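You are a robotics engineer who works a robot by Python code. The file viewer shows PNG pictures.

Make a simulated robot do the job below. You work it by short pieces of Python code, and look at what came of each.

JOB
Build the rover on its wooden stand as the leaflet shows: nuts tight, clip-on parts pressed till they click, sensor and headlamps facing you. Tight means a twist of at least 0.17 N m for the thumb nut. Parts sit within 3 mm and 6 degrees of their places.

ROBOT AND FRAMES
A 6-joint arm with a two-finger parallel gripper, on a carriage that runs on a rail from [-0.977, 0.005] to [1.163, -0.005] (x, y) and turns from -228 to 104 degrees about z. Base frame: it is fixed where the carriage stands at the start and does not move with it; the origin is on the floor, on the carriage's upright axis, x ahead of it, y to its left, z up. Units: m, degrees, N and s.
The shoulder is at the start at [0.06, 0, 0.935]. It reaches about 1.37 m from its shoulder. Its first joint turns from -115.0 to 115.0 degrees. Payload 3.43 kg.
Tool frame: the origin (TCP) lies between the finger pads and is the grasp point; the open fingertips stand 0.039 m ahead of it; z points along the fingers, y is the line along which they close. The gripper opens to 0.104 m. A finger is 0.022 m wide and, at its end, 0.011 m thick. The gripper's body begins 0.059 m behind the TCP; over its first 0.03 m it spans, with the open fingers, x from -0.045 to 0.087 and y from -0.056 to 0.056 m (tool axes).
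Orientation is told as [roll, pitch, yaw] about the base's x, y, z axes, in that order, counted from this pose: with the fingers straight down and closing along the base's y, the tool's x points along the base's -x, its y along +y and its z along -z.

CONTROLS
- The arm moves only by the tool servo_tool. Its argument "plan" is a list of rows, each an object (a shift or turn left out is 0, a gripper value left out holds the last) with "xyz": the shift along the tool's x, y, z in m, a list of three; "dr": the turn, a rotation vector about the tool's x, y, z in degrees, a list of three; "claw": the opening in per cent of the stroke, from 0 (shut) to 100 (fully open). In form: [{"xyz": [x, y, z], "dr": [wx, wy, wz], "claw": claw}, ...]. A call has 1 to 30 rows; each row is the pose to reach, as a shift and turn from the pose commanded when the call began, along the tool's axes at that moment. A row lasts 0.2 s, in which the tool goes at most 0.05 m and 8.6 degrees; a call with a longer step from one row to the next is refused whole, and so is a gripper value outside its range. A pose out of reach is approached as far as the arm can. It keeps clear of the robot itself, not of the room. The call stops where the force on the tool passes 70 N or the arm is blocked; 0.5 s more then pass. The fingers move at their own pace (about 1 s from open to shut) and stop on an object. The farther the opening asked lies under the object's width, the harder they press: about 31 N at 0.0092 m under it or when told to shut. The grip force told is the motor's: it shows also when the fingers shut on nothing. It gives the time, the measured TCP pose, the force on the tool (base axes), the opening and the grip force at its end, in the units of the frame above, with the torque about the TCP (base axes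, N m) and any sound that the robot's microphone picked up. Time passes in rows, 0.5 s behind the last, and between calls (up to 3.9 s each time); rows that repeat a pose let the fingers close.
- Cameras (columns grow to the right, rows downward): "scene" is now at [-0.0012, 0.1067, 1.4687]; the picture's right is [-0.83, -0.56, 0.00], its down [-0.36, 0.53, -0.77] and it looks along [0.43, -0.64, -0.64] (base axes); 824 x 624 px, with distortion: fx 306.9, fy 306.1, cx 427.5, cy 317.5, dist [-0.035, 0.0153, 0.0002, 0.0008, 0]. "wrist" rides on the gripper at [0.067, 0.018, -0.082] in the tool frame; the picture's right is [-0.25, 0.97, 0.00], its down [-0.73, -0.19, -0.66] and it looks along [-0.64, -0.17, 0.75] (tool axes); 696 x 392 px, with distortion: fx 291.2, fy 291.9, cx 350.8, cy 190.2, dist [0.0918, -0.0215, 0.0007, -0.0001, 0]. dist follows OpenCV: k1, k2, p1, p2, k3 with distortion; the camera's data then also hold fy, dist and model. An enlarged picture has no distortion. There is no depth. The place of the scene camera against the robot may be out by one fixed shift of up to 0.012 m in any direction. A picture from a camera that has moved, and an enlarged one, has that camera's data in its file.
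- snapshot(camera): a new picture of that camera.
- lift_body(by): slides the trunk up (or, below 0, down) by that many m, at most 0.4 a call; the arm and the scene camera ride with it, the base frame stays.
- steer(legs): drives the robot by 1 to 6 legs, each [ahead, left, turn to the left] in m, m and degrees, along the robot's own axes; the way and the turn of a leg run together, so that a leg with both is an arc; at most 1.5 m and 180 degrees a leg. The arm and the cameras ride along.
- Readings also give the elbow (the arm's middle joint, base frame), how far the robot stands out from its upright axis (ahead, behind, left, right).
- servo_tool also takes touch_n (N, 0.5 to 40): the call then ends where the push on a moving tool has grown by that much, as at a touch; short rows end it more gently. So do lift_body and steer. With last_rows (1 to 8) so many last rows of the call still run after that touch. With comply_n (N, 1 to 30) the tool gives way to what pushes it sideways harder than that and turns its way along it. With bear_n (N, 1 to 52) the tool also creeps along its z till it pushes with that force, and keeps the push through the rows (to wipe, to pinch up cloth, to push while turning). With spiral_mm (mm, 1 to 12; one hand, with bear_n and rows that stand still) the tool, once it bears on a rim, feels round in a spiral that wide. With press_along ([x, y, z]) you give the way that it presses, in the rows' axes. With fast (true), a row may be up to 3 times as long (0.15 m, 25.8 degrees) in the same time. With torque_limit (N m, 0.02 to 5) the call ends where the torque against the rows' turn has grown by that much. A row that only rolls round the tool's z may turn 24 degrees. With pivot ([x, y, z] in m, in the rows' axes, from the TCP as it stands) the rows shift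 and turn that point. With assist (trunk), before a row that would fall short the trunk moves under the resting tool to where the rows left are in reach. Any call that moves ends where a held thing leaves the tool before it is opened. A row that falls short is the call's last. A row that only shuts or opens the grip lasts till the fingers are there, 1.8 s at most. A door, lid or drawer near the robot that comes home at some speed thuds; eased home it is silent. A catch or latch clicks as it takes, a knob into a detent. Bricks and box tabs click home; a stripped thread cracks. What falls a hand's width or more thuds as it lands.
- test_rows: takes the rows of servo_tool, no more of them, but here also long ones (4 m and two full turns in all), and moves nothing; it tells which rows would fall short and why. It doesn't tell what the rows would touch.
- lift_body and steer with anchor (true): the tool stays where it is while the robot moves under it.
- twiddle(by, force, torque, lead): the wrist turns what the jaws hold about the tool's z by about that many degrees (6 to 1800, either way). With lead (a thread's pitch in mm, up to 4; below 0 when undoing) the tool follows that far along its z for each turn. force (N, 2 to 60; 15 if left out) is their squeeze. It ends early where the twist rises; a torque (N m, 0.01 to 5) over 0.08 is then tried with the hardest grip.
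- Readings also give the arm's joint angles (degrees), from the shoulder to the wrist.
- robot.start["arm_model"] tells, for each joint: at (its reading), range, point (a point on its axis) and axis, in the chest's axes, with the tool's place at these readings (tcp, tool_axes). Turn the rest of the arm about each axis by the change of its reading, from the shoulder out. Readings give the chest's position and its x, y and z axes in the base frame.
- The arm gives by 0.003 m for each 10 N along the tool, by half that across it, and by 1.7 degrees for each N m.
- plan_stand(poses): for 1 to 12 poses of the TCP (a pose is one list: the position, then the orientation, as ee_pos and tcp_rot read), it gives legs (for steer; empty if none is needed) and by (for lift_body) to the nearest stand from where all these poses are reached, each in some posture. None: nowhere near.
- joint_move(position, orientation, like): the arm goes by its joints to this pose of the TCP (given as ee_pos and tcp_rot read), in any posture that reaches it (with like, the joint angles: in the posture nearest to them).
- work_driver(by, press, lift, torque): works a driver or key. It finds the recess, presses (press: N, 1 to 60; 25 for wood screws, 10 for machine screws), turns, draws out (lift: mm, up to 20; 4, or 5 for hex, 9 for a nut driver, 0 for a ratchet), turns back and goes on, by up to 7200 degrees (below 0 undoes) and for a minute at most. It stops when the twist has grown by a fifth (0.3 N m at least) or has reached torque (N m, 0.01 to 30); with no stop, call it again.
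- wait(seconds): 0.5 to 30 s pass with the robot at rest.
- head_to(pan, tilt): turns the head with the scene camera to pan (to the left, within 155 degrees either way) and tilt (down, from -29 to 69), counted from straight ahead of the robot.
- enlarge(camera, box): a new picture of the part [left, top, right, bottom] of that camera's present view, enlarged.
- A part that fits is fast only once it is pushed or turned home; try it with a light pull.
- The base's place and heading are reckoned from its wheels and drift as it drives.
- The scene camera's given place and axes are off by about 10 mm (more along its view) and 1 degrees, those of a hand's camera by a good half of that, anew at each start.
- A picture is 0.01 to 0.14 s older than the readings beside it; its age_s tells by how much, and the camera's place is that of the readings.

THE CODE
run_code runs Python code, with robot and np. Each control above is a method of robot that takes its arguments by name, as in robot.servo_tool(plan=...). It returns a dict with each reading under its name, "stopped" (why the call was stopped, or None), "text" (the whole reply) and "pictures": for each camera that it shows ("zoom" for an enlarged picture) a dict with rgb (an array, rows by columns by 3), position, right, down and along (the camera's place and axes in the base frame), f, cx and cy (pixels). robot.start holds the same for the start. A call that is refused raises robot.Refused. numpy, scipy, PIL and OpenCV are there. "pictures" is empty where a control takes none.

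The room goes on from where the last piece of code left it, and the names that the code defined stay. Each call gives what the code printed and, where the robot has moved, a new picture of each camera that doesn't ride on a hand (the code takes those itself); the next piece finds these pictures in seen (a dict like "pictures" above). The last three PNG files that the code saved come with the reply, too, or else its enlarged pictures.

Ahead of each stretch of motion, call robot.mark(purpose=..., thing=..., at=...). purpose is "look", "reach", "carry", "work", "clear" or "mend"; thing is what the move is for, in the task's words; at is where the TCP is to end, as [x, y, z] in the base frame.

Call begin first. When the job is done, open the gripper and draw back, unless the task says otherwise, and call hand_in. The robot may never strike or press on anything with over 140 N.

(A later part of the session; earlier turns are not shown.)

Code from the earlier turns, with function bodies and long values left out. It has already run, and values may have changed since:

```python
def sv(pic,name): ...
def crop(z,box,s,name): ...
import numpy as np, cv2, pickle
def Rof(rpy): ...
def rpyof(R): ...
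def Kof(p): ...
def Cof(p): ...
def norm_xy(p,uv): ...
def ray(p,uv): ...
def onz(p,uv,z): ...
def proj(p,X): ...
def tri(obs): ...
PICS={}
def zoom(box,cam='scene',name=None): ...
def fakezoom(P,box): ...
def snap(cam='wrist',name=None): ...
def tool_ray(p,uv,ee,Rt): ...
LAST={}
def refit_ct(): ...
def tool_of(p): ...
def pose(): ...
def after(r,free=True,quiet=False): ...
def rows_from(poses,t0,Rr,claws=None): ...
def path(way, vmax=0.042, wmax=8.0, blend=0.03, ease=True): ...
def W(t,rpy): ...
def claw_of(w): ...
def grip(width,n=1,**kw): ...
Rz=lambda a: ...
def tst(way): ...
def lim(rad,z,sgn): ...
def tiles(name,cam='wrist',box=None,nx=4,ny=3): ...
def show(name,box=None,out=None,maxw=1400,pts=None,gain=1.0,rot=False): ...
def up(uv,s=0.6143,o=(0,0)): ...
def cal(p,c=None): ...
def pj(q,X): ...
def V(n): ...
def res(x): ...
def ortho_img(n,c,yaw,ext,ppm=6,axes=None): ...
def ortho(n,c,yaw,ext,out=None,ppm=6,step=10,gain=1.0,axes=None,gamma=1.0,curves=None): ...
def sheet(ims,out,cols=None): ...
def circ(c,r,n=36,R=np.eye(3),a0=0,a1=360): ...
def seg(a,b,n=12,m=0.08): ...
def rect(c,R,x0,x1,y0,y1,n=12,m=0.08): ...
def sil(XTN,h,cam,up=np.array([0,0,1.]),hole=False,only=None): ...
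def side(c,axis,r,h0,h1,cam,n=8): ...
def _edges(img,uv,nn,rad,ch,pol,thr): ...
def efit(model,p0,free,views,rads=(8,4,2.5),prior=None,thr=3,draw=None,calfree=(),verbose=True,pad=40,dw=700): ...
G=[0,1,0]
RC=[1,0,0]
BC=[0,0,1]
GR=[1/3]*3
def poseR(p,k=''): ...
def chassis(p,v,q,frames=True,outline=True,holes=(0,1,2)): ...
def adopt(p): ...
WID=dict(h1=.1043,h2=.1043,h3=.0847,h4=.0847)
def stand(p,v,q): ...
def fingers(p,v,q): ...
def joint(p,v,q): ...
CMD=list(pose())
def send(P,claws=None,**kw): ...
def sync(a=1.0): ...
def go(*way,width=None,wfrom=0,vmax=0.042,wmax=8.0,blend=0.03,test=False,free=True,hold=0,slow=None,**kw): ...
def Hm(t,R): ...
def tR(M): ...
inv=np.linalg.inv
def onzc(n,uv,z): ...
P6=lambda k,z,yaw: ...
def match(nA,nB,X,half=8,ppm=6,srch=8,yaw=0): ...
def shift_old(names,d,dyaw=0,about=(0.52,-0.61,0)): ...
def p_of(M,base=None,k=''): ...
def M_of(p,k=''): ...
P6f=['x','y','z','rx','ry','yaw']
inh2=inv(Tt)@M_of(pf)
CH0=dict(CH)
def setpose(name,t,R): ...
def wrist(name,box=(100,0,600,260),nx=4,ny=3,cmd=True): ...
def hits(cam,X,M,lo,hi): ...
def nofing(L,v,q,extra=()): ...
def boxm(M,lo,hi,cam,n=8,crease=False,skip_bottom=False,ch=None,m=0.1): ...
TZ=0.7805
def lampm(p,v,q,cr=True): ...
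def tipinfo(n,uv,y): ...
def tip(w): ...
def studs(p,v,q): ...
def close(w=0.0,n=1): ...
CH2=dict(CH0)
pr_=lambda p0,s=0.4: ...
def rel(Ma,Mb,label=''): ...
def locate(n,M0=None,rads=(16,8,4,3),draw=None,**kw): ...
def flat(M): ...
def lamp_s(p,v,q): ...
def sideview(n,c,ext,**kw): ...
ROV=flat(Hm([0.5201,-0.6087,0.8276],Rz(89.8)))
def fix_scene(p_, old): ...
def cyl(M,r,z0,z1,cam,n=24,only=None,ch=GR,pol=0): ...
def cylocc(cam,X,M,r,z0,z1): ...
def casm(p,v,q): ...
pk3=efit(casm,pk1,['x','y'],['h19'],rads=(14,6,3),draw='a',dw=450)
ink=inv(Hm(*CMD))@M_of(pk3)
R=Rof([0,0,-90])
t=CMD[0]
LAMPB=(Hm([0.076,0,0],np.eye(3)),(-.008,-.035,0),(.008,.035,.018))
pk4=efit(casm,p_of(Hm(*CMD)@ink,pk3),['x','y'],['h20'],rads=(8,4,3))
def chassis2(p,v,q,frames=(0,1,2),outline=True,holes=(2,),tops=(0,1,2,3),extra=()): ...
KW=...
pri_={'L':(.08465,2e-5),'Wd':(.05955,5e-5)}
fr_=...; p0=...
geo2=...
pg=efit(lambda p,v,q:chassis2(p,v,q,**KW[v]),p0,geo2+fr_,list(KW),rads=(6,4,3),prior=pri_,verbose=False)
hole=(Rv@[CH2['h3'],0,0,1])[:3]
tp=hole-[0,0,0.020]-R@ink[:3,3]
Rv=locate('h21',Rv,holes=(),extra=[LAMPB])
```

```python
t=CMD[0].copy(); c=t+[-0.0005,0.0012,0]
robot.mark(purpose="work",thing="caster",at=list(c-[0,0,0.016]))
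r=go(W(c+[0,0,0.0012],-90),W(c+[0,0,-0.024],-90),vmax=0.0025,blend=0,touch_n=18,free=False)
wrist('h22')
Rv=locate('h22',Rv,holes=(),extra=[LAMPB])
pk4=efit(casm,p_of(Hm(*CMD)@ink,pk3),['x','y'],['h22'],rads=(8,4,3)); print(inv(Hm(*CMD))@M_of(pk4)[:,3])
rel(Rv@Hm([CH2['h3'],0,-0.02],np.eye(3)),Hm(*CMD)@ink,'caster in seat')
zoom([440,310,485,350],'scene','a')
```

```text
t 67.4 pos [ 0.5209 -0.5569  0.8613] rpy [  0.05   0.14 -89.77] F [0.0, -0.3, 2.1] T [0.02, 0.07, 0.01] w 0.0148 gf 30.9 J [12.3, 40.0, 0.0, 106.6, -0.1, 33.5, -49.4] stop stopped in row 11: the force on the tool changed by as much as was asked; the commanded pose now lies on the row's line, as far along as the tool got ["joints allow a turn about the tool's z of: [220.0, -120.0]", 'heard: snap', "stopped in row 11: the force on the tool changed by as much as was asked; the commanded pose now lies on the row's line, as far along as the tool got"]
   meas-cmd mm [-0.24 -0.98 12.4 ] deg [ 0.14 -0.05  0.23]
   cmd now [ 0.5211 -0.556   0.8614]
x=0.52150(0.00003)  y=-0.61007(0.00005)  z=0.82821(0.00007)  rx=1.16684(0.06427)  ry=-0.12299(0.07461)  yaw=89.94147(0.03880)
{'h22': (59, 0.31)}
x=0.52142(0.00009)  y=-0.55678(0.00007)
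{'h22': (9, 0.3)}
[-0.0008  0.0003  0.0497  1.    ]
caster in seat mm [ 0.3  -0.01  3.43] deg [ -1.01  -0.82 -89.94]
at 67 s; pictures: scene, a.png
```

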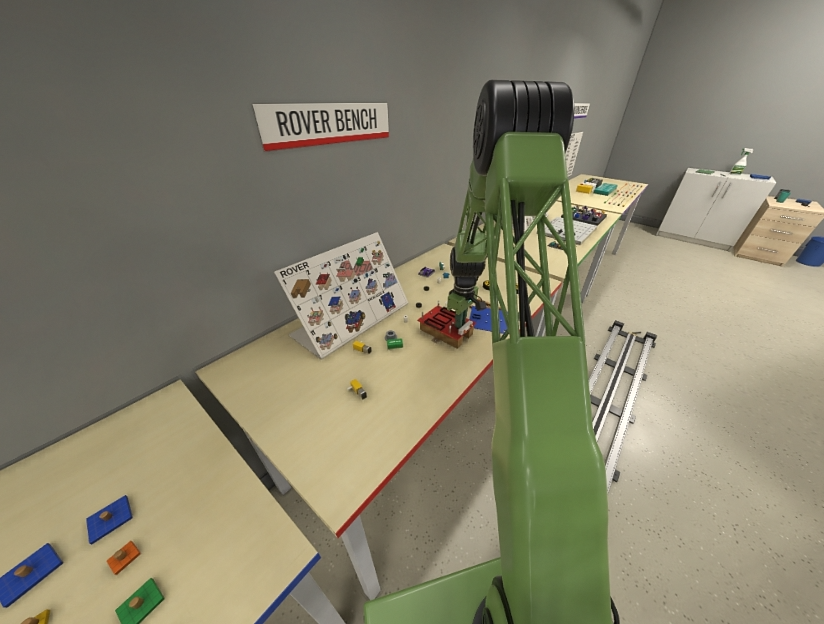

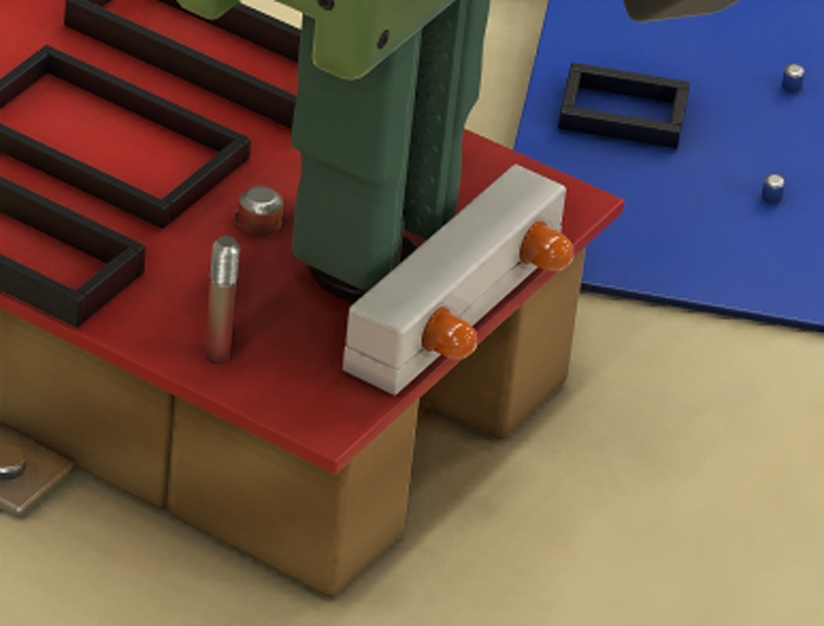

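```python
tiles('s22','scene',box=(410,300,490,355),nx=1,ny=1)
Rs=locate('s22',ROV,rads=(10,5,3),holes=(),tops=(1,3),extra=[LAMPB])
hs=(Rs@[CH2['h3'],0,0,1])[:3]; hv=(flat(Rv)@[CH2['h3'],0,0,1])[:3]
q=V('s22'); u=pj(q,hs)[0]
pts=np.vstack([pj(q,circ(hs+[0,0,z],.0124,24)[0]) for z in(0,)])
show('s22',(u[0]-70,u[1]-60,u[0]+70,u[1]+50),'a',pts=pts,maxw=1000,gain=2.0)
show('h22',(900,350,1350,750),'b',maxw=900,gain=1.6)
print(LAST['text'])
```

```text
x=0.52068(0.00045)  y=-0.60863(0.00030)  z=0.82851(0.00041)  rx=0.07658(0.04501)  ry=-0.17200(0.04731)  yaw=90.01609(0.03853)
{'s22': (240, 0.11)}
a scale 7.1429 box (np.float64(414.88442971349843), np.float64(206.52657615205453), np.float64(554.8844297134984), np.float64(316.52657615205453)) (542, 786, 3)
b scale 2.0 box (900, 350, 1350, 750) (1109, 2079, 3)
time_s: 67.4
ee_pos: [0.5201, -0.5574, 0.8616]
tcp_rot: [0.2, 0.0, -89.8]
contact_force: [0.0, -0.3, 2.1]
torque: [0.02, 0.07, 0.01]
grip_width: 0.0148
grasp_force: 30.9
joint angles: [12.3, 40.0, 0.0, 106.6, -0.1, 33.5, -49.4]
elbow: [0.7401, -0.3642, 1.4344]
joints allow a turn about the tool's z of: [220.0, -120.0]
trunk travel left (down, up): [-0.55, 0.44]
robot x, y, heading: [1.1424, -0.0037, -126.9]
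stands out: [1.51, 0.261, 0.386, 1.962]
chest position: [1.14, -0.005, 0.9344]
chest axes: [[-0.6013, -0.799, 0.0001], [0.799, -0.6013, 0.0], [0.0001, 0.0001, 1.0]]
head pan, tilt: [-15.0, 36.0]
heard: snap
stopped in row 11: the force on the tool changed by as much as was asked; the commanded pose now lies on the row's line, as far along as the tool got
at 67 s; pictures: a.png, b.png
```

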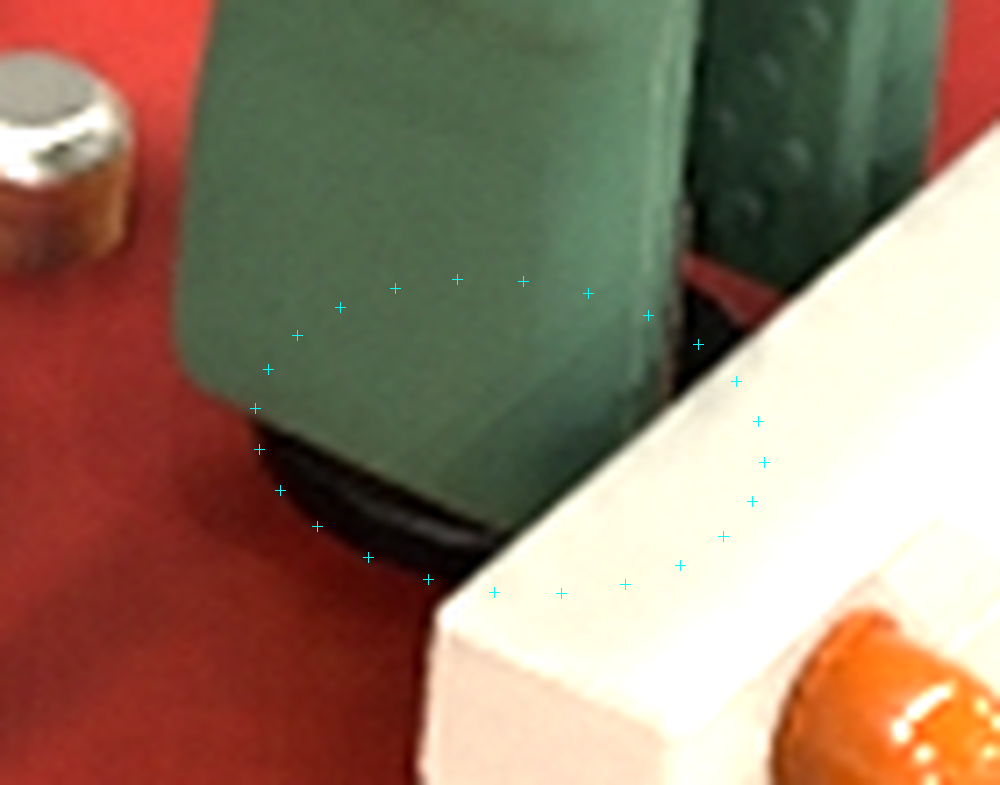

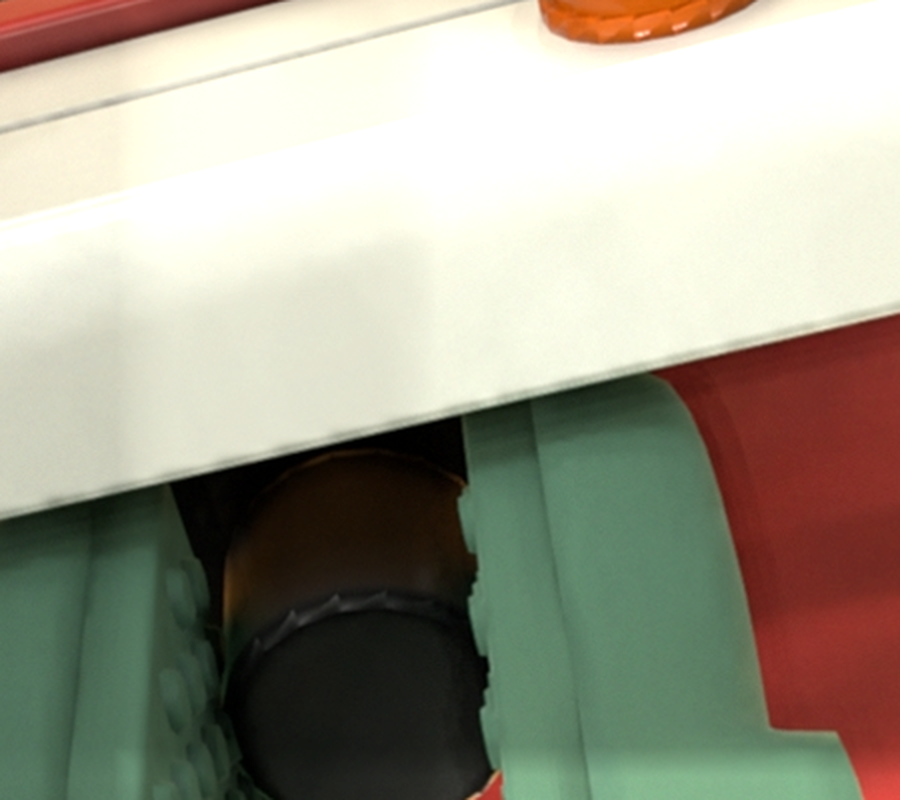

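```python
ROV=Hm([0.5207,-0.6095,0.8277],Rz(89.9))
robot.mark(purpose="clear",thing="caster",at=list(CMD[0]+[0,0,0.05]))
t,R=CMD
r=send([(t+[0,0,0.0005],R)],[claw_of(0.024)]); after(r,False)
bat=np.array([0.690,-0.704])
robot.mark(purpose="reach",thing="battery",at=[*bat,0.819])
go(W(t+[0,0,0.05],R),W([0.66,-0.68,0.905],-125),W([*bat,0.856],-129),width=0.070,wfrom=2)
wrist('h23',box=(150,0,600,260),nx=3,ny=2); show('h23')
sheet([ortho(n,[*bat,0.7995],-39,(-45,45,-35,35),ppm=6,step=5) for n in('h23','s17')],'a')
```

```text
t 68.0 pos [ 0.521  -0.5569  0.8612] rpy [  0.04   0.14 -89.76] F [-0.1, -0.2, 0.5] T [0.02, -0.01, -0.04] w 0.0235 gf 0.1 J [12.3, 40.0, 0.0, 106.6, -0.1, 33.5, -49.4] stop None ["joints allow a turn about the tool's z of: [220.0, -120.0]"]
t 70.1 pos [ 0.6901 -0.7041  0.855 ] rpy [  -0.21    0.04 -129.2 ] F [-0.1, -1.0, -0.8] T [-0.06, 0.02, 0.0] w 0.0698 gf 0.0 J [-4.5, 40.5, 0.0, 106.6, -0.2, 32.9, 7.0] stop None ["joints allow a turn about the tool's z of: [160.0, -180.0]"]
   meas-cmd mm [ 0.07 -0.06 -1.  ] deg [ 0.16  0.14 -0.2 ]
h23 scale 1.0836 box (0, 0, 1292, 761) (761, 1292, 3)
at 70 s; pictures: scene, h23.png, a.png
```

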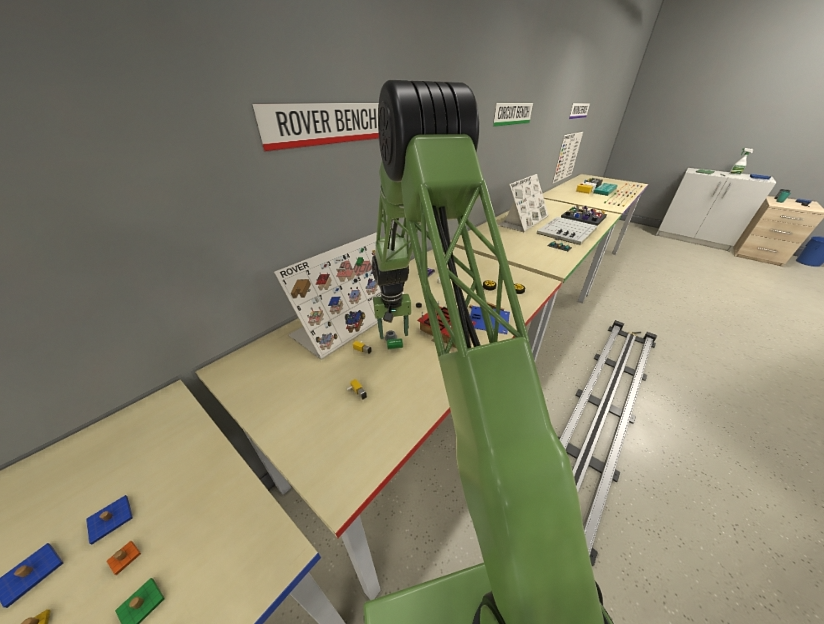

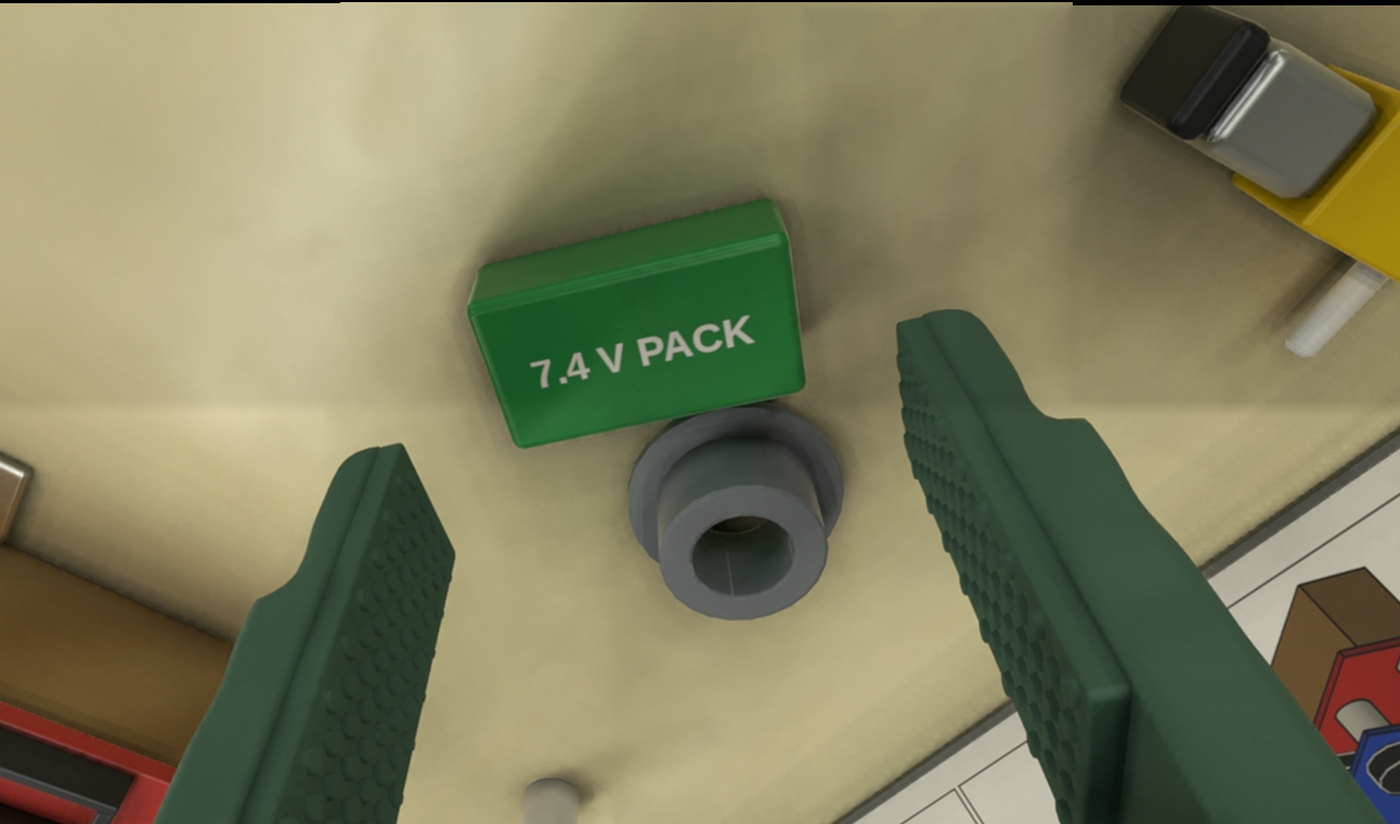

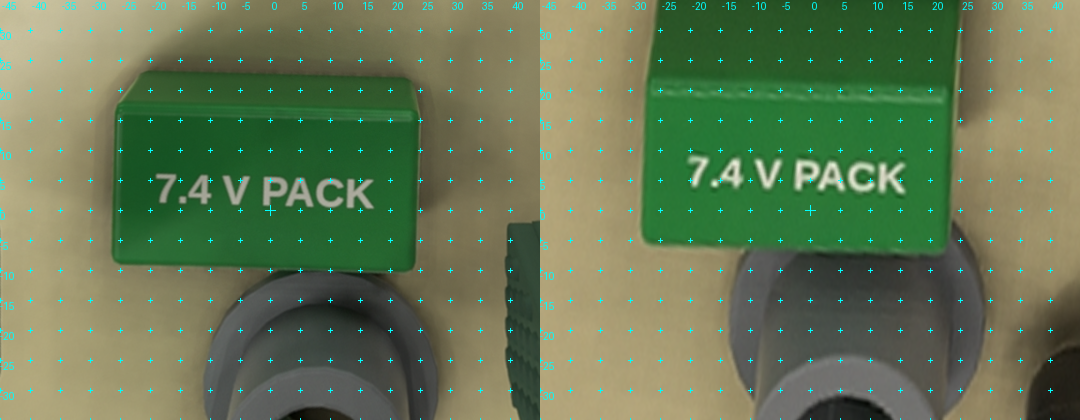

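```python
def rbox(M,lo,hi,r,cam,n=8,ch=None,m=0.12):
    lo=np.array(lo)+r; hi=np.array(hi)-r
    X,T,ok,_,_=boxm(M,lo,hi,cam,n=n,m=m); N=np.cross(T,X-cam); N/=np.linalg.norm(N,axis=1)[:,None]
    c=M[:3,:3]@((lo+hi)/2)+M[:3,3]; N*=np.sign(np.sum(N*(X-c),1))[:,None]
    return (X+r*N,T,ok,ch,0)
def batm(p,v,q): return nofing([rbox(M_of(p),(-p['a'],-p['b'],0),(p['a'],p['b'],p['h']),0.0015,q['position'],n=10,ch=RC)],v,q)
c=np.array([*bat,0])+Rz(-39)@[-0.001,0.0035,0]
pb=dict(x=c[0],y=c[1],z=TZ,rx=0,ry=0,yaw=-41,a=.0255,b=.0135,h=.019)
pb1=efit(batm,pb,['x','y','yaw','a','b','h'],['h23'],rads=(14,6,3),prior=dict(h=(.019,.001)))
ps_=efit(batm,pb1,['x','y','yaw','a','b','h'],['s17'],rads=(14,6,3),prior=dict(h=(.019,.001)))
g=np.array([pb1['x'],pb1['y'],TZ+0.009+tip(0.052)]); yw=pb1['yaw']-90
go(W(g+[0,0,0.02],yw),W(g,yw),vmax=0.018,blend=0.01)
wrist('h24',box=(150,0,550,260),nx=3,ny=2)
pb2=efit(batm,pb1,['x','y','yaw','a','b','h'],['h24'],rads=(14,6,3),prior=dict(h=(.019,.001)),draw='a'); print(inv(Hm(*CMD))@M_of(pb2)[:,3])
```

```text
x=0.69153(0.00008)  y=-0.70063(0.00006)  yaw=-40.48675(0.16319)  a=0.02543(0.00004)  b=0.01331(0.00008)  h=0.01981(0.00028)
{'h23': (60, 0.12)}
x=0.69159(0.00029)  y=-0.69788(0.00028)  yaw=-41.00123(0.34447)  a=0.02551(0.00007)  b=0.01359(0.00039)  h=0.01882(0.00065)
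{'s17': (60, 0.25)}
t 71.2 pos [ 0.6914 -0.6999  0.8171] rpy [  -0.03   -0.05 -130.65] F [0.3, -0.1, -0.1] T [-0.02, 0.03, -0.04] w 0.0698 gf 0.1 J [-4.5, 42.7, 0.0, 107.9, -0.2, 29.4, 8.2] stop None ["joints allow a turn about the tool's z of: [160.0, -180.0]"]
   meas-cmd mm [-0.14  0.74 -1.82] deg [-0.02  0.05 -0.17]
x=0.69140(0.00006)  y=-0.70113(0.00006)  yaw=-40.73808(0.13931)  a=0.02543(0.00003)  b=0.01333(0.00007)  h=0.01902(0.00016)
{'h24': (60, 0.09)}
[-0.0005  0.0002  0.0385  1.    ]
at 71 s; pictures: scene, a.png
```

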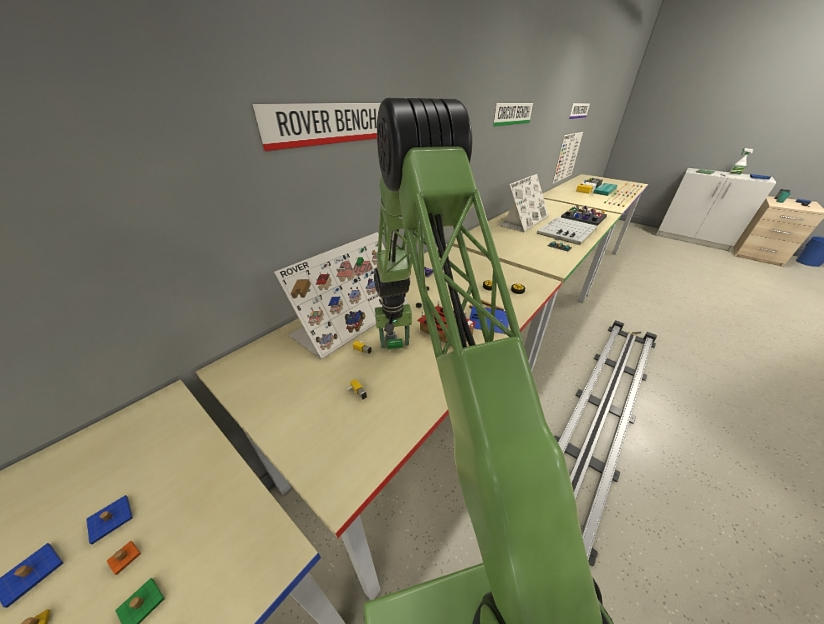

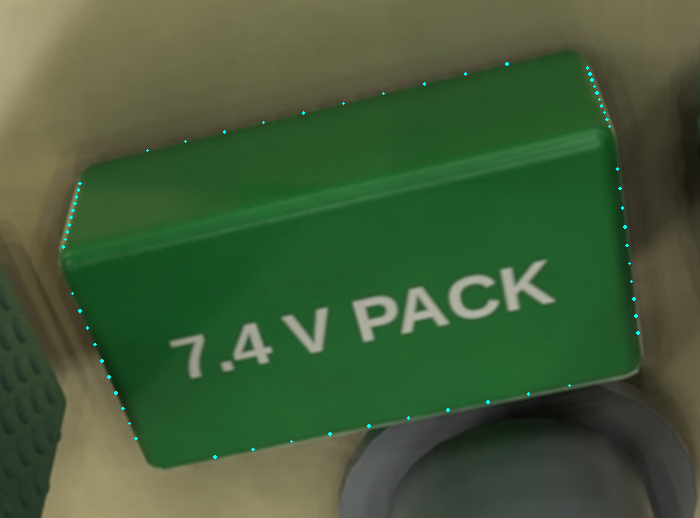

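```python
close(0.039)
wrist('h25',box=(150,0,550,260),nx=3,ny=2)
pb3=efit(batm,pb2,['x','y','yaw'],['h25'],rads=(8,4,3)); inb=inv(Hm(*CMD))@M_of(pb3); print(inb[:3,3])
BSEAT=Hm([CH2['fx'],0,0],Rz(180))
tp,Rp=tR(ROV@BSEAT@inv(inb)); print(tp,rpyof(Rp))
robot.mark(purpose="carry",thing="battery",at=list(tp))
t,R=CMD
go(W(t+[0,0.002,0.085],R),W(tp+[0,0,0.05],Rp),W(tp+[0,0,0.0095],Rp),vmax=0.04)
wrist('h26',box=(50,0,650,290)); show('h26')
CASB=(Hm([0.053,0,0],np.eye(3)),(-.013,-.013,0),(.013,.013,.019))
pb4=efit(batm,p_of(Hm(*CMD)@inb,pb3),['x','y','yaw'],['h26'],rads=(8,4,3)); inb2=inv(Hm(*CMD))@M_of(pb4); rel(inb,inb2,'slip')
Rv=locate('h26',ROV,holes=(),frames=(1,2),extra=[LAMPB,CASB,(inv(ROV)@M_of(pb4),(-.028,-.016,0),(.028,.016,.02))],draw='a')
rel(Rv@BSEAT,M_of(pb4),'battery in seat')
```

```text
t 72.0 pos [ 0.6902 -0.7006  0.8182] rpy [  -0.2     0.01 -130.62] F [0.2, -0.5, -0.4] T [0.0, 0.02, 0.01] w 0.0521 gf 31.2 J [-4.5, 42.7, 0.0, 107.9, -0.2, 29.3, 8.2] stop None ['mean force: [0.39, 0.4, -0.14]', "joints allow a turn about the tool's z of: [160.0, -180.0]"]
x=0.69097(0.00005)  y=-0.70119(0.00005)  yaw=-40.80395(0.19623)
{'h25': (47, 0.56)}
[-0.0008 -0.0001  0.0385]
[ 0.5215 -0.6294  0.8662] [   0.        0.     -179.7828]
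t 74.7 pos [ 0.5206 -0.6302  0.8751] rpy [   0.16   -0.2  -179.9 ] F [-0.6, -0.1, -0.5] T [0.0, -0.01, -0.02] w 0.0521 gf 31.1 J [8.4, 41.8, 0.0, 99.2, 0.1, 38.6, 44.4] stop None ["joints allow a turn about the tool's z of: [120.0, -210.0]"]
   meas-cmd mm [-0.83 -0.77 -0.61] deg [-0.16  0.2  -0.11]
h26 scale 0.6264 box (0, 0, 2235, 1123) (1123, 2235, 3)
x=0.52108(0.00006)  y=-0.62959(0.00003)  yaw=-90.97776(0.23949)
{'h26': (45, 0.86)}
slip mm [0.23 0.42 0.  ] deg [ 0.    0.   -0.88]
x=0.52042(0.00002)  y=-0.60935(0.00002)  z=0.82877(0.00003)  rx=-0.15356(0.03581)  ry=-0.25738(0.03721)  yaw=90.40719(0.02029)
{'h26': (121, 0.33)}
battery in seat mm [0.35 0.54 8.52] deg [-0.15 -0.26 -1.38]
at 75 s; pictures: scene, h26.png, a.png
```

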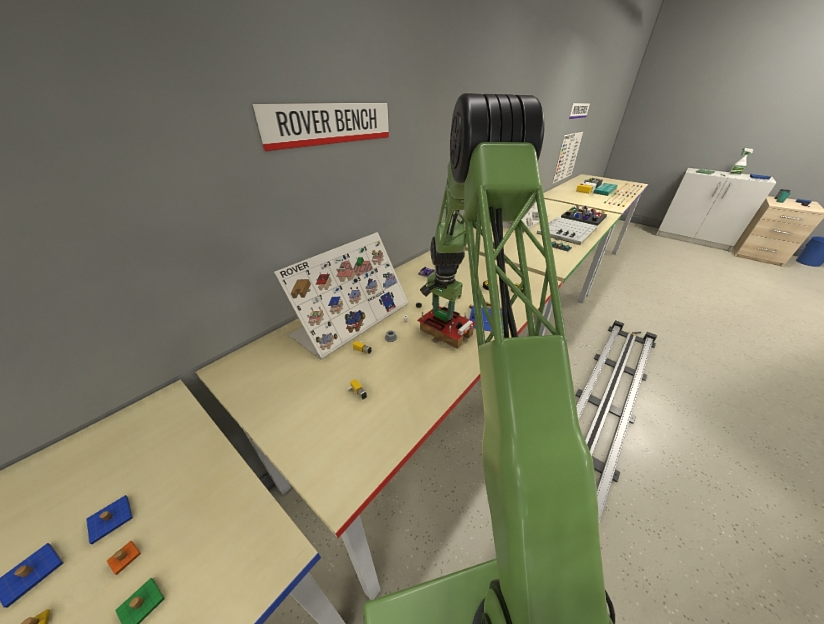

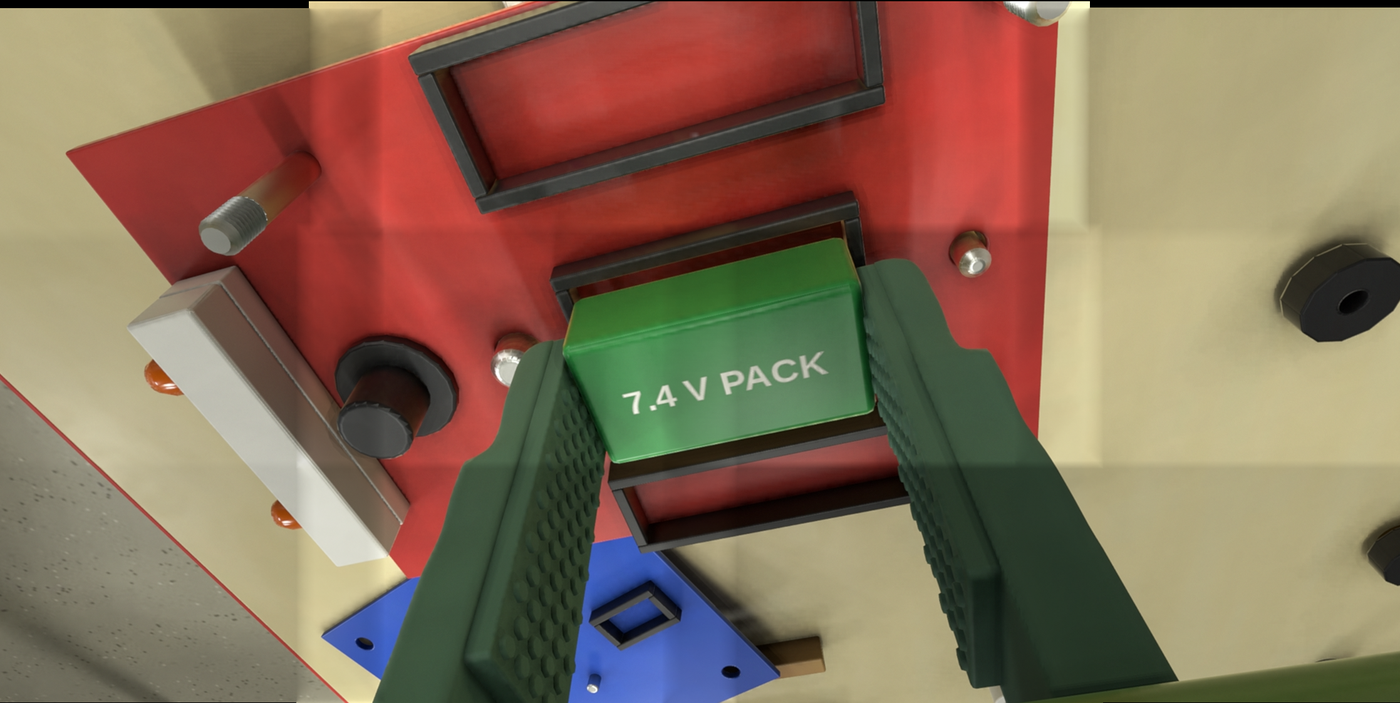

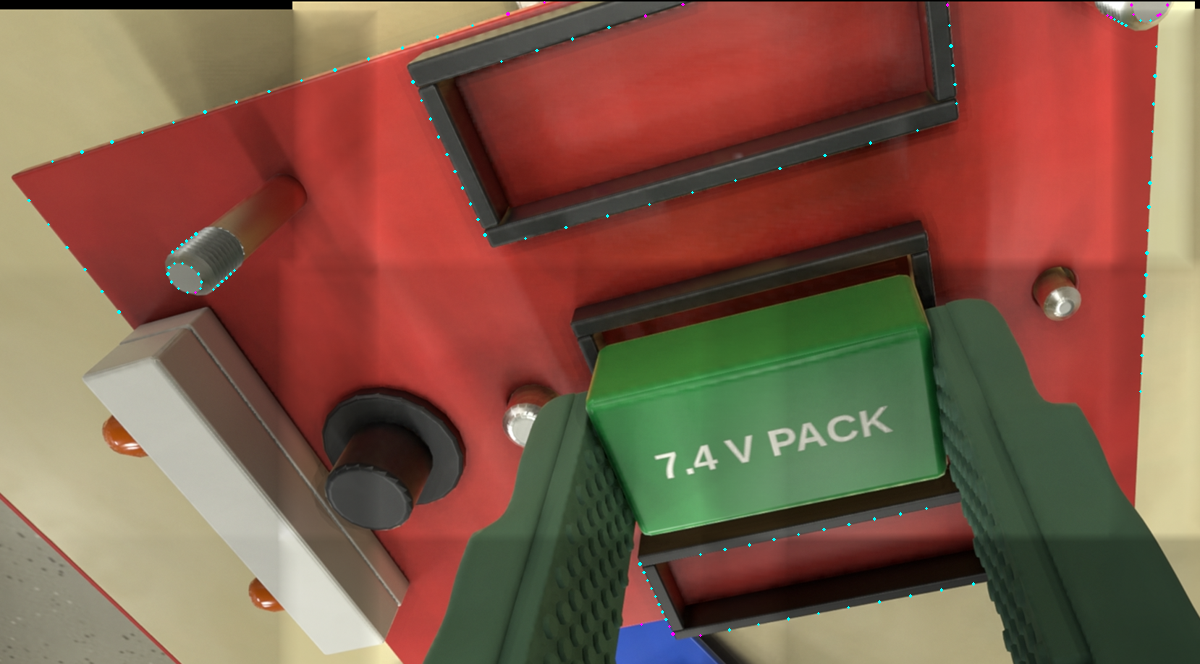

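```python
def batm(p,v,q): return nofing([rbox(M_of(p),(-p['a'],-p['b'],0),(p['a'],p['b'],p['h']),0.0015,q['position'],n=10,ch=[-0.5,1,-0.5])],v,q)
pb4=efit(batm,p_of(Hm(*CMD)@inb,pb3),['x','y','yaw'],['h26'],rads=(5,3)); inb2=inv(Hm(*CMD))@M_of(pb4); rel(inb,inb2,'slip')
rel(Rv@BSEAT,Hm(*CMD)@inb,'battery in seat')
tp,Rp=tR(flat(Rv@BSEAT)@inv(inb)); print(tp,rpyof(Rp))
robot.mark(purpose="work",thing="battery",at=list(tp))
r=go(W(tp+[0,0,0.007],Rp),W(tp+[0,0,-0.008],Rp),vmax=0.0025,blend=0,touch_n=18,free=False)
wrist('h27',box=(50,0,650,290))
Rv=locate('h27',Rv,holes=(),frames=(1,2),extra=[LAMPB,CASB,(BSEAT,(-.028,-.016,0),(.028,.016,.02))])
rel(Rv@BSEAT,Hm(*CMD)@inb,'battery in seat')
zoom([420,295,480,350],'scene','a')
```

```text
x=0.52092(0.00006)  y=-0.62936(0.00003)  yaw=-90.63346(0.23889)
{'h26': (43, 1.11)}
slip mm [-0.    0.25  0.  ] deg [ 0.    0.   -0.53]
battery in seat mm [0.12 0.12 8.52] deg [-0.15 -0.26 -0.51]
[ 0.5214 -0.6293  0.8671] [   0.        0.     -179.2756]
t 76.9 pos [ 0.521  -0.6298  0.8657] rpy [  -0.15   -0.16 -179.35] F [-0.8, -0.2, 0.2] T [0.0, -0.01, -0.03] w 0.0521 gf 31.0 J [8.3, 42.3, 0.0, 99.4, -0.4, 38.3, 44.4] stop stopped in row 8: the force on the tool changed by as much as was asked; the commanded pose now lies on the row's line, as far along as the tool got ["joints allow a turn about the tool's z of: [120.0, -210.0]", "stopped in row 8: the force on the tool changed by as much as was asked; the commanded pose now lies on the row's line, as far along as the tool got"]
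   meas-cmd mm [-0.35 -0.53  6.57] deg [ 0.15  0.16 -0.08]
   cmd now [ 0.5214 -0.6293  0.866 ]
x=0.51972(0.00002)  y=-0.60977(0.00002)  z=0.82712(0.00003)  rx=-0.16388(0.03348)  ry=0.16640(0.03512)  yaw=90.42955(0.02306)
{'h27': (130, 0.29)}
battery in seat mm [-0.42  0.7   0.31] deg [-0.16  0.17 -0.02]
at 77 s; pictures: scene, a.png
```

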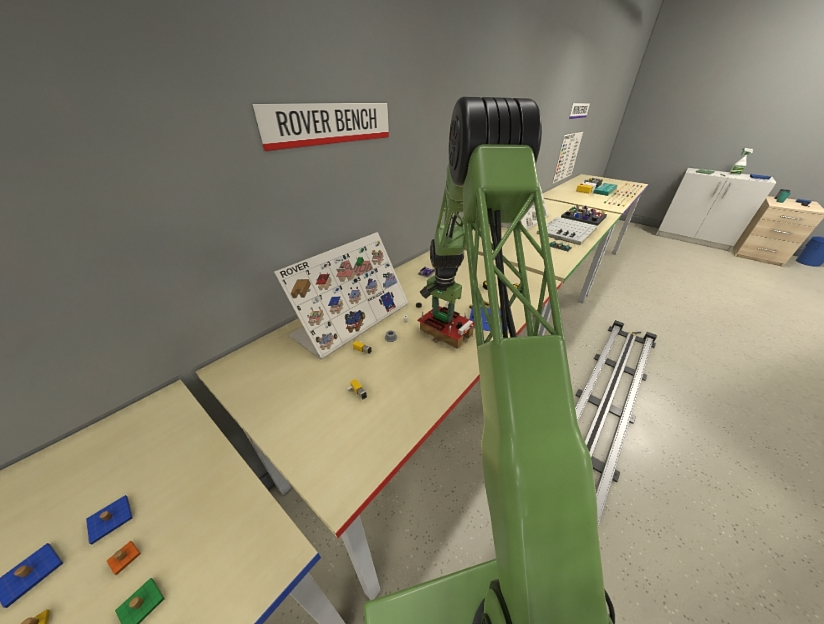

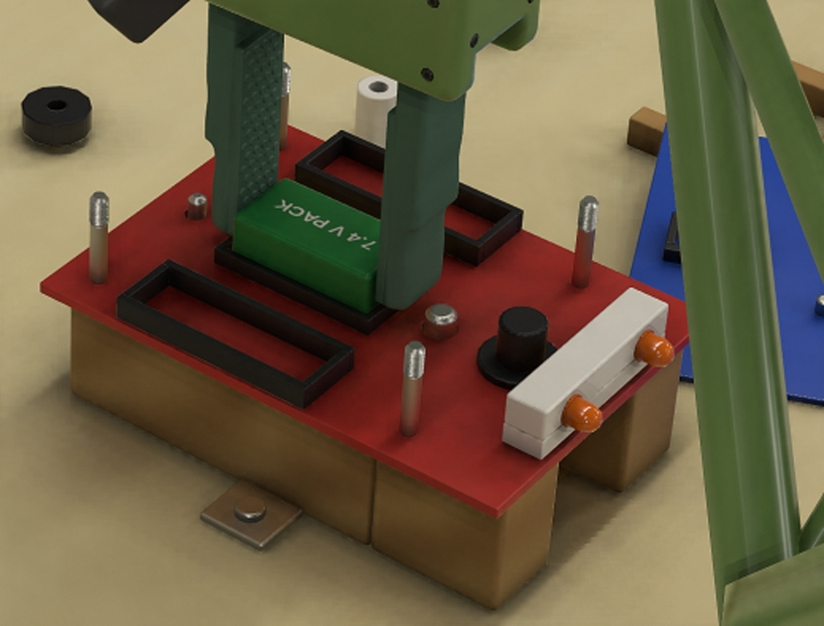

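```python
ROV=Hm([0.5204,-0.6096,0.8277],Rz(90.2))
robot.mark(purpose="clear",thing="battery",at=list(CMD[0]+[0,0,0.05]))
t,R=CMD
r=send([(t+[0,0,0.001],R)],[claw_of(0.0575)]); after(r,False)
ma=np.array([0.9015,-0.6515])
robot.mark(purpose="reach",thing="motor",at=[*ma,0.815])
go(W(t+[0,0,0.05],R),W([0.87,-0.65,0.91],-108),W([*ma,0.852],-102),width=0.036,wfrom=3)
wrist('h28',box=(150,0,600,260),nx=3,ny=2); show('h28')
sheet([ortho(n,[*ma,0.8025],78,(-50,50,-40,40),ppm=6,step=5) for n in('h28','s17')],'a')
```

```text
t 77.5 pos [ 0.523  -0.6308  0.8667] rpy [   0.02    0.1  -179.35] F [0.3, 0.7, -0.7] T [-0.01, 0.04, -0.01] w 0.0566 gf 0.0 J [8.4, 42.3, 0.0, 99.4, 0.1, 38.2, 43.9] stop None ["joints allow a turn about the tool's z of: [120.0, -210.0]"]
t 80.6 pos [ 0.9002 -0.6519  0.852 ] rpy [   0.14    0.03 -102.07] F [0.6, -0.2, -0.2] T [-0.01, 0.02, 0.02] w 0.0361 gf 0.1 J [-18.1, 34.2, 0.0, 125.0, 0.6, 20.8, -7.3] stop None ["joints allow a turn about the tool's z of: [180.0, -160.0]"]
   meas-cmd mm [-1.35 -0.37  0.  ] deg [ 0.   -0.14 -0.07]
h28 scale 1.0836 box (0, 0, 1292, 761) (761, 1292, 3)
at 81 s; pictures: scene, h28.png, a.png
```

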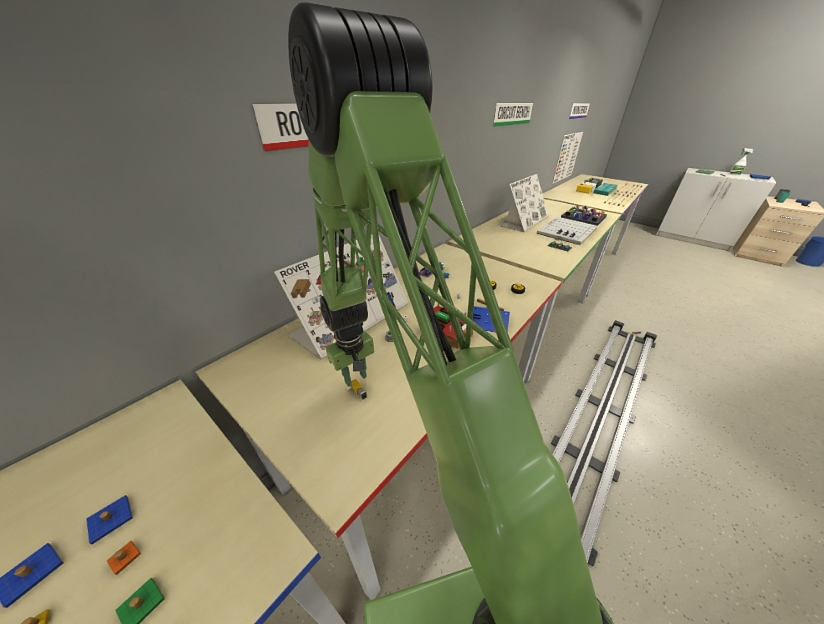

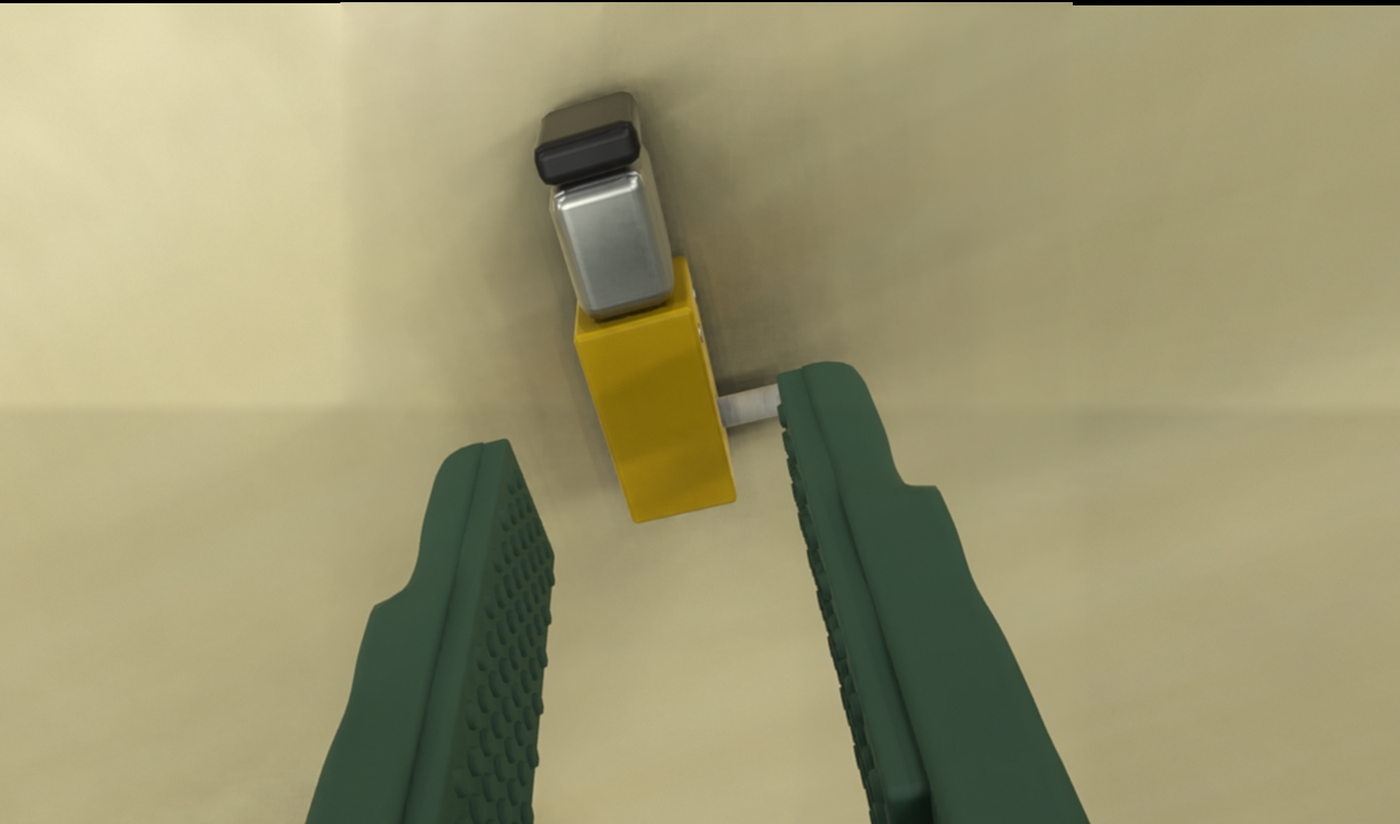

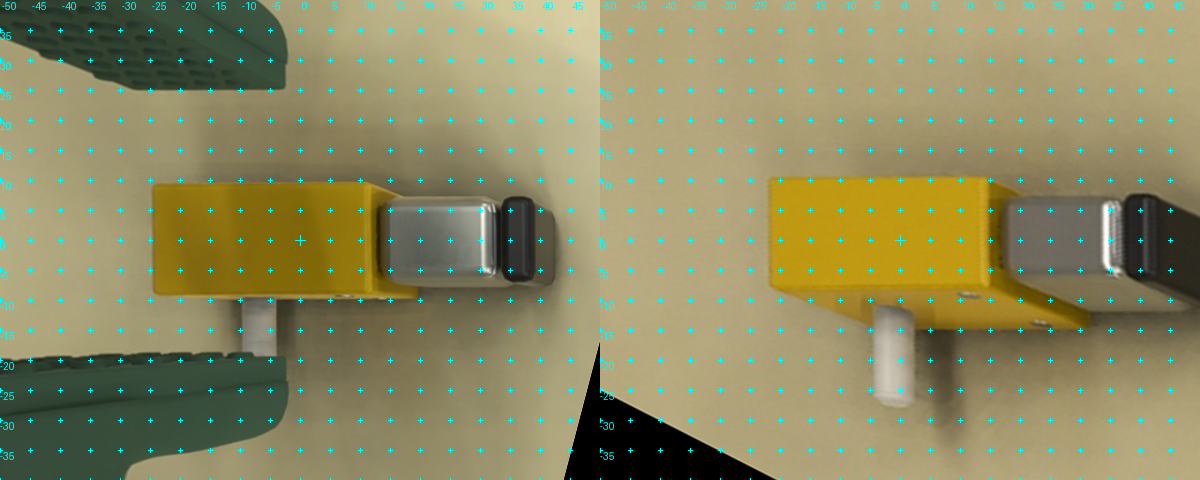

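```python
def motm(p,v,q,cap=True,shaft=True):
    M=M_of(p); cam=q['position']; sg=p['sg']
    gb=((-0.032,-p['b'],0),(p['gx'],p['b'],p['h'])); can=((p['gx'],-.008,.001),(p['cx'],.008,.021))
    X,T,ok,_,_=rbox(M,*gb,0.0005,cam,n=8); ok=ok&~hits(cam,X,M,(p['gx']+1e-4,-.0088,0),(p['cx'],.0088,.022))
    ok=ok&~hits(cam,X,M,(p['sx']-.004,min(sg*.0093,sg*.027),.007),(p['sx']+.004,max(sg*.0093,sg*.027),.015))
    L=[(X,T,ok,[-.5,-.3,1],0)]
    if cap:
        X,T,ok,_,_=rbox(M,(p['cx']-.006,-p['cb'],p['h']/2-p['ch']),(p['cx'],p['cb'],p['h']/2+p['ch']),0.002,cam,n=5)
        loc=(X-M[:3,3])@M[:3,:3]; ok=ok&(loc[:,0]>p['cx']-.0035); L.append((X,T,ok,GR,0))
    if shaft:
        X,T,ok=side(M[:3,3]+M[:3,:3]@[p['sx'],0,p['sz']],M[:3,1]*sg,p['sr'],.014,.023,cam,5); ok=ok&~hits(cam,X,M,*gb); L.append((X,T,ok,[-.5,-.5,1],0))
    return nofing(L,v,q)
c=np.array([*ma,0])+Rz(78)@[0.0075,0.0002,0]
pm=dict(x=c[0],y=c[1],z=TZ,rx=0,ry=0,yaw=78.3,b=.0092,h=.022,gx=.0045,cx=.032,cb=.0075,ch=.010,sx=-.0205,sz=.011,sr=.0027,sg=-1)
pm1=efit(motm,pm,['x','y','yaw'],['h28'],rads=(14,6,3),thr=1.5)
pm_s=efit(motm,pm1,['x','y','yaw'],['s17'],rads=(14,6,3),thr=1.5)
pm_s=efit(motm,pm_s,['x','y','yaw','b','h','gx','cx','sx','sr'],['s17'],rads=(4,3),thr=1.5,draw='b',dw=500)
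g=(M_of(pm1)@[-0.004,0,0,1])[:3]; g[2]=TZ+0.0105+tip(0.019); yw=pm1['yaw']-180
go(W(g+[0,0,0.022],yw),W(g,yw),vmax=0.018,blend=0.01,width=0.032)
wrist('h29',box=(150,0,550,260),nx=3,ny=2)
pm2=efit(motm,pm1,['x','y','yaw'],['h29'],rads=(14,6,3),thr=1.5)
pm2=efit(motm,pm2,['x','y','yaw','b','h','gx','cx','cb'],['h29'],rads=(4,3),thr=1.5,draw='a'); print(inv(Hm(*CMD))@M_of(pm2)[:,3])
```

```text
x=0.90273(0.00004)  y=-0.64435(0.00005)  yaw=77.99298(0.09082)
{'h28': (47, 0.6)}
x=0.90224(0.00006)  y=-0.64160(0.00010)  yaw=77.81539(0.13409)
{'s17': (55, 0.32)}
x=0.90224(0.00016)  y=-0.64160(0.00030)  yaw=77.81539(0.00233)  b=0.00920(0.00007)  h=0.02200(0.00039)  gx=3.19727(1.68600)  cx=0.03113(0.00021)  sx=-0.02039(0.00035)  sr=0.00247(0.00009)
{'s17': (56, 0.17)}
t 81.8 pos [ 0.8997 -0.649   0.8151] rpy [   0.1    -0.08 -102.1 ] F [0.6, 0.9, 0.1] T [-0.02, 0.02, 0.02] w 0.0322 gf 0.2 J [-18.0, 37.2, 0.0, 126.3, 0.8, 16.5, -7.6] stop None ["joints allow a turn about the tool's z of: [180.0, -160.0]"]
   meas-cmd mm [-2.17 -0.74  0.69] deg [-0.1  -0.08 -0.09]
x=0.90354(0.00003)  y=-0.64443(0.00006)  yaw=77.95070(0.07301)
{'h29': (38, 0.53)}
<string>:93: RuntimeWarning: invalid value encountered in sqrt
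x=0.91030(0.00092)  y=-0.62063(0.00352)  yaw=78.81653(0.65489)  b=0.00812(0.00046)  h=0.04637(0.00369)  gx=0.41874(nan)  cx=0.01086(0.00308)  cb=0.00652(0.00014)
{'h29': (33, 0.22)}
[0.0288 0.0025 0.034  1.    ]
at 82 s; pictures: scene, b.png, a.png
```

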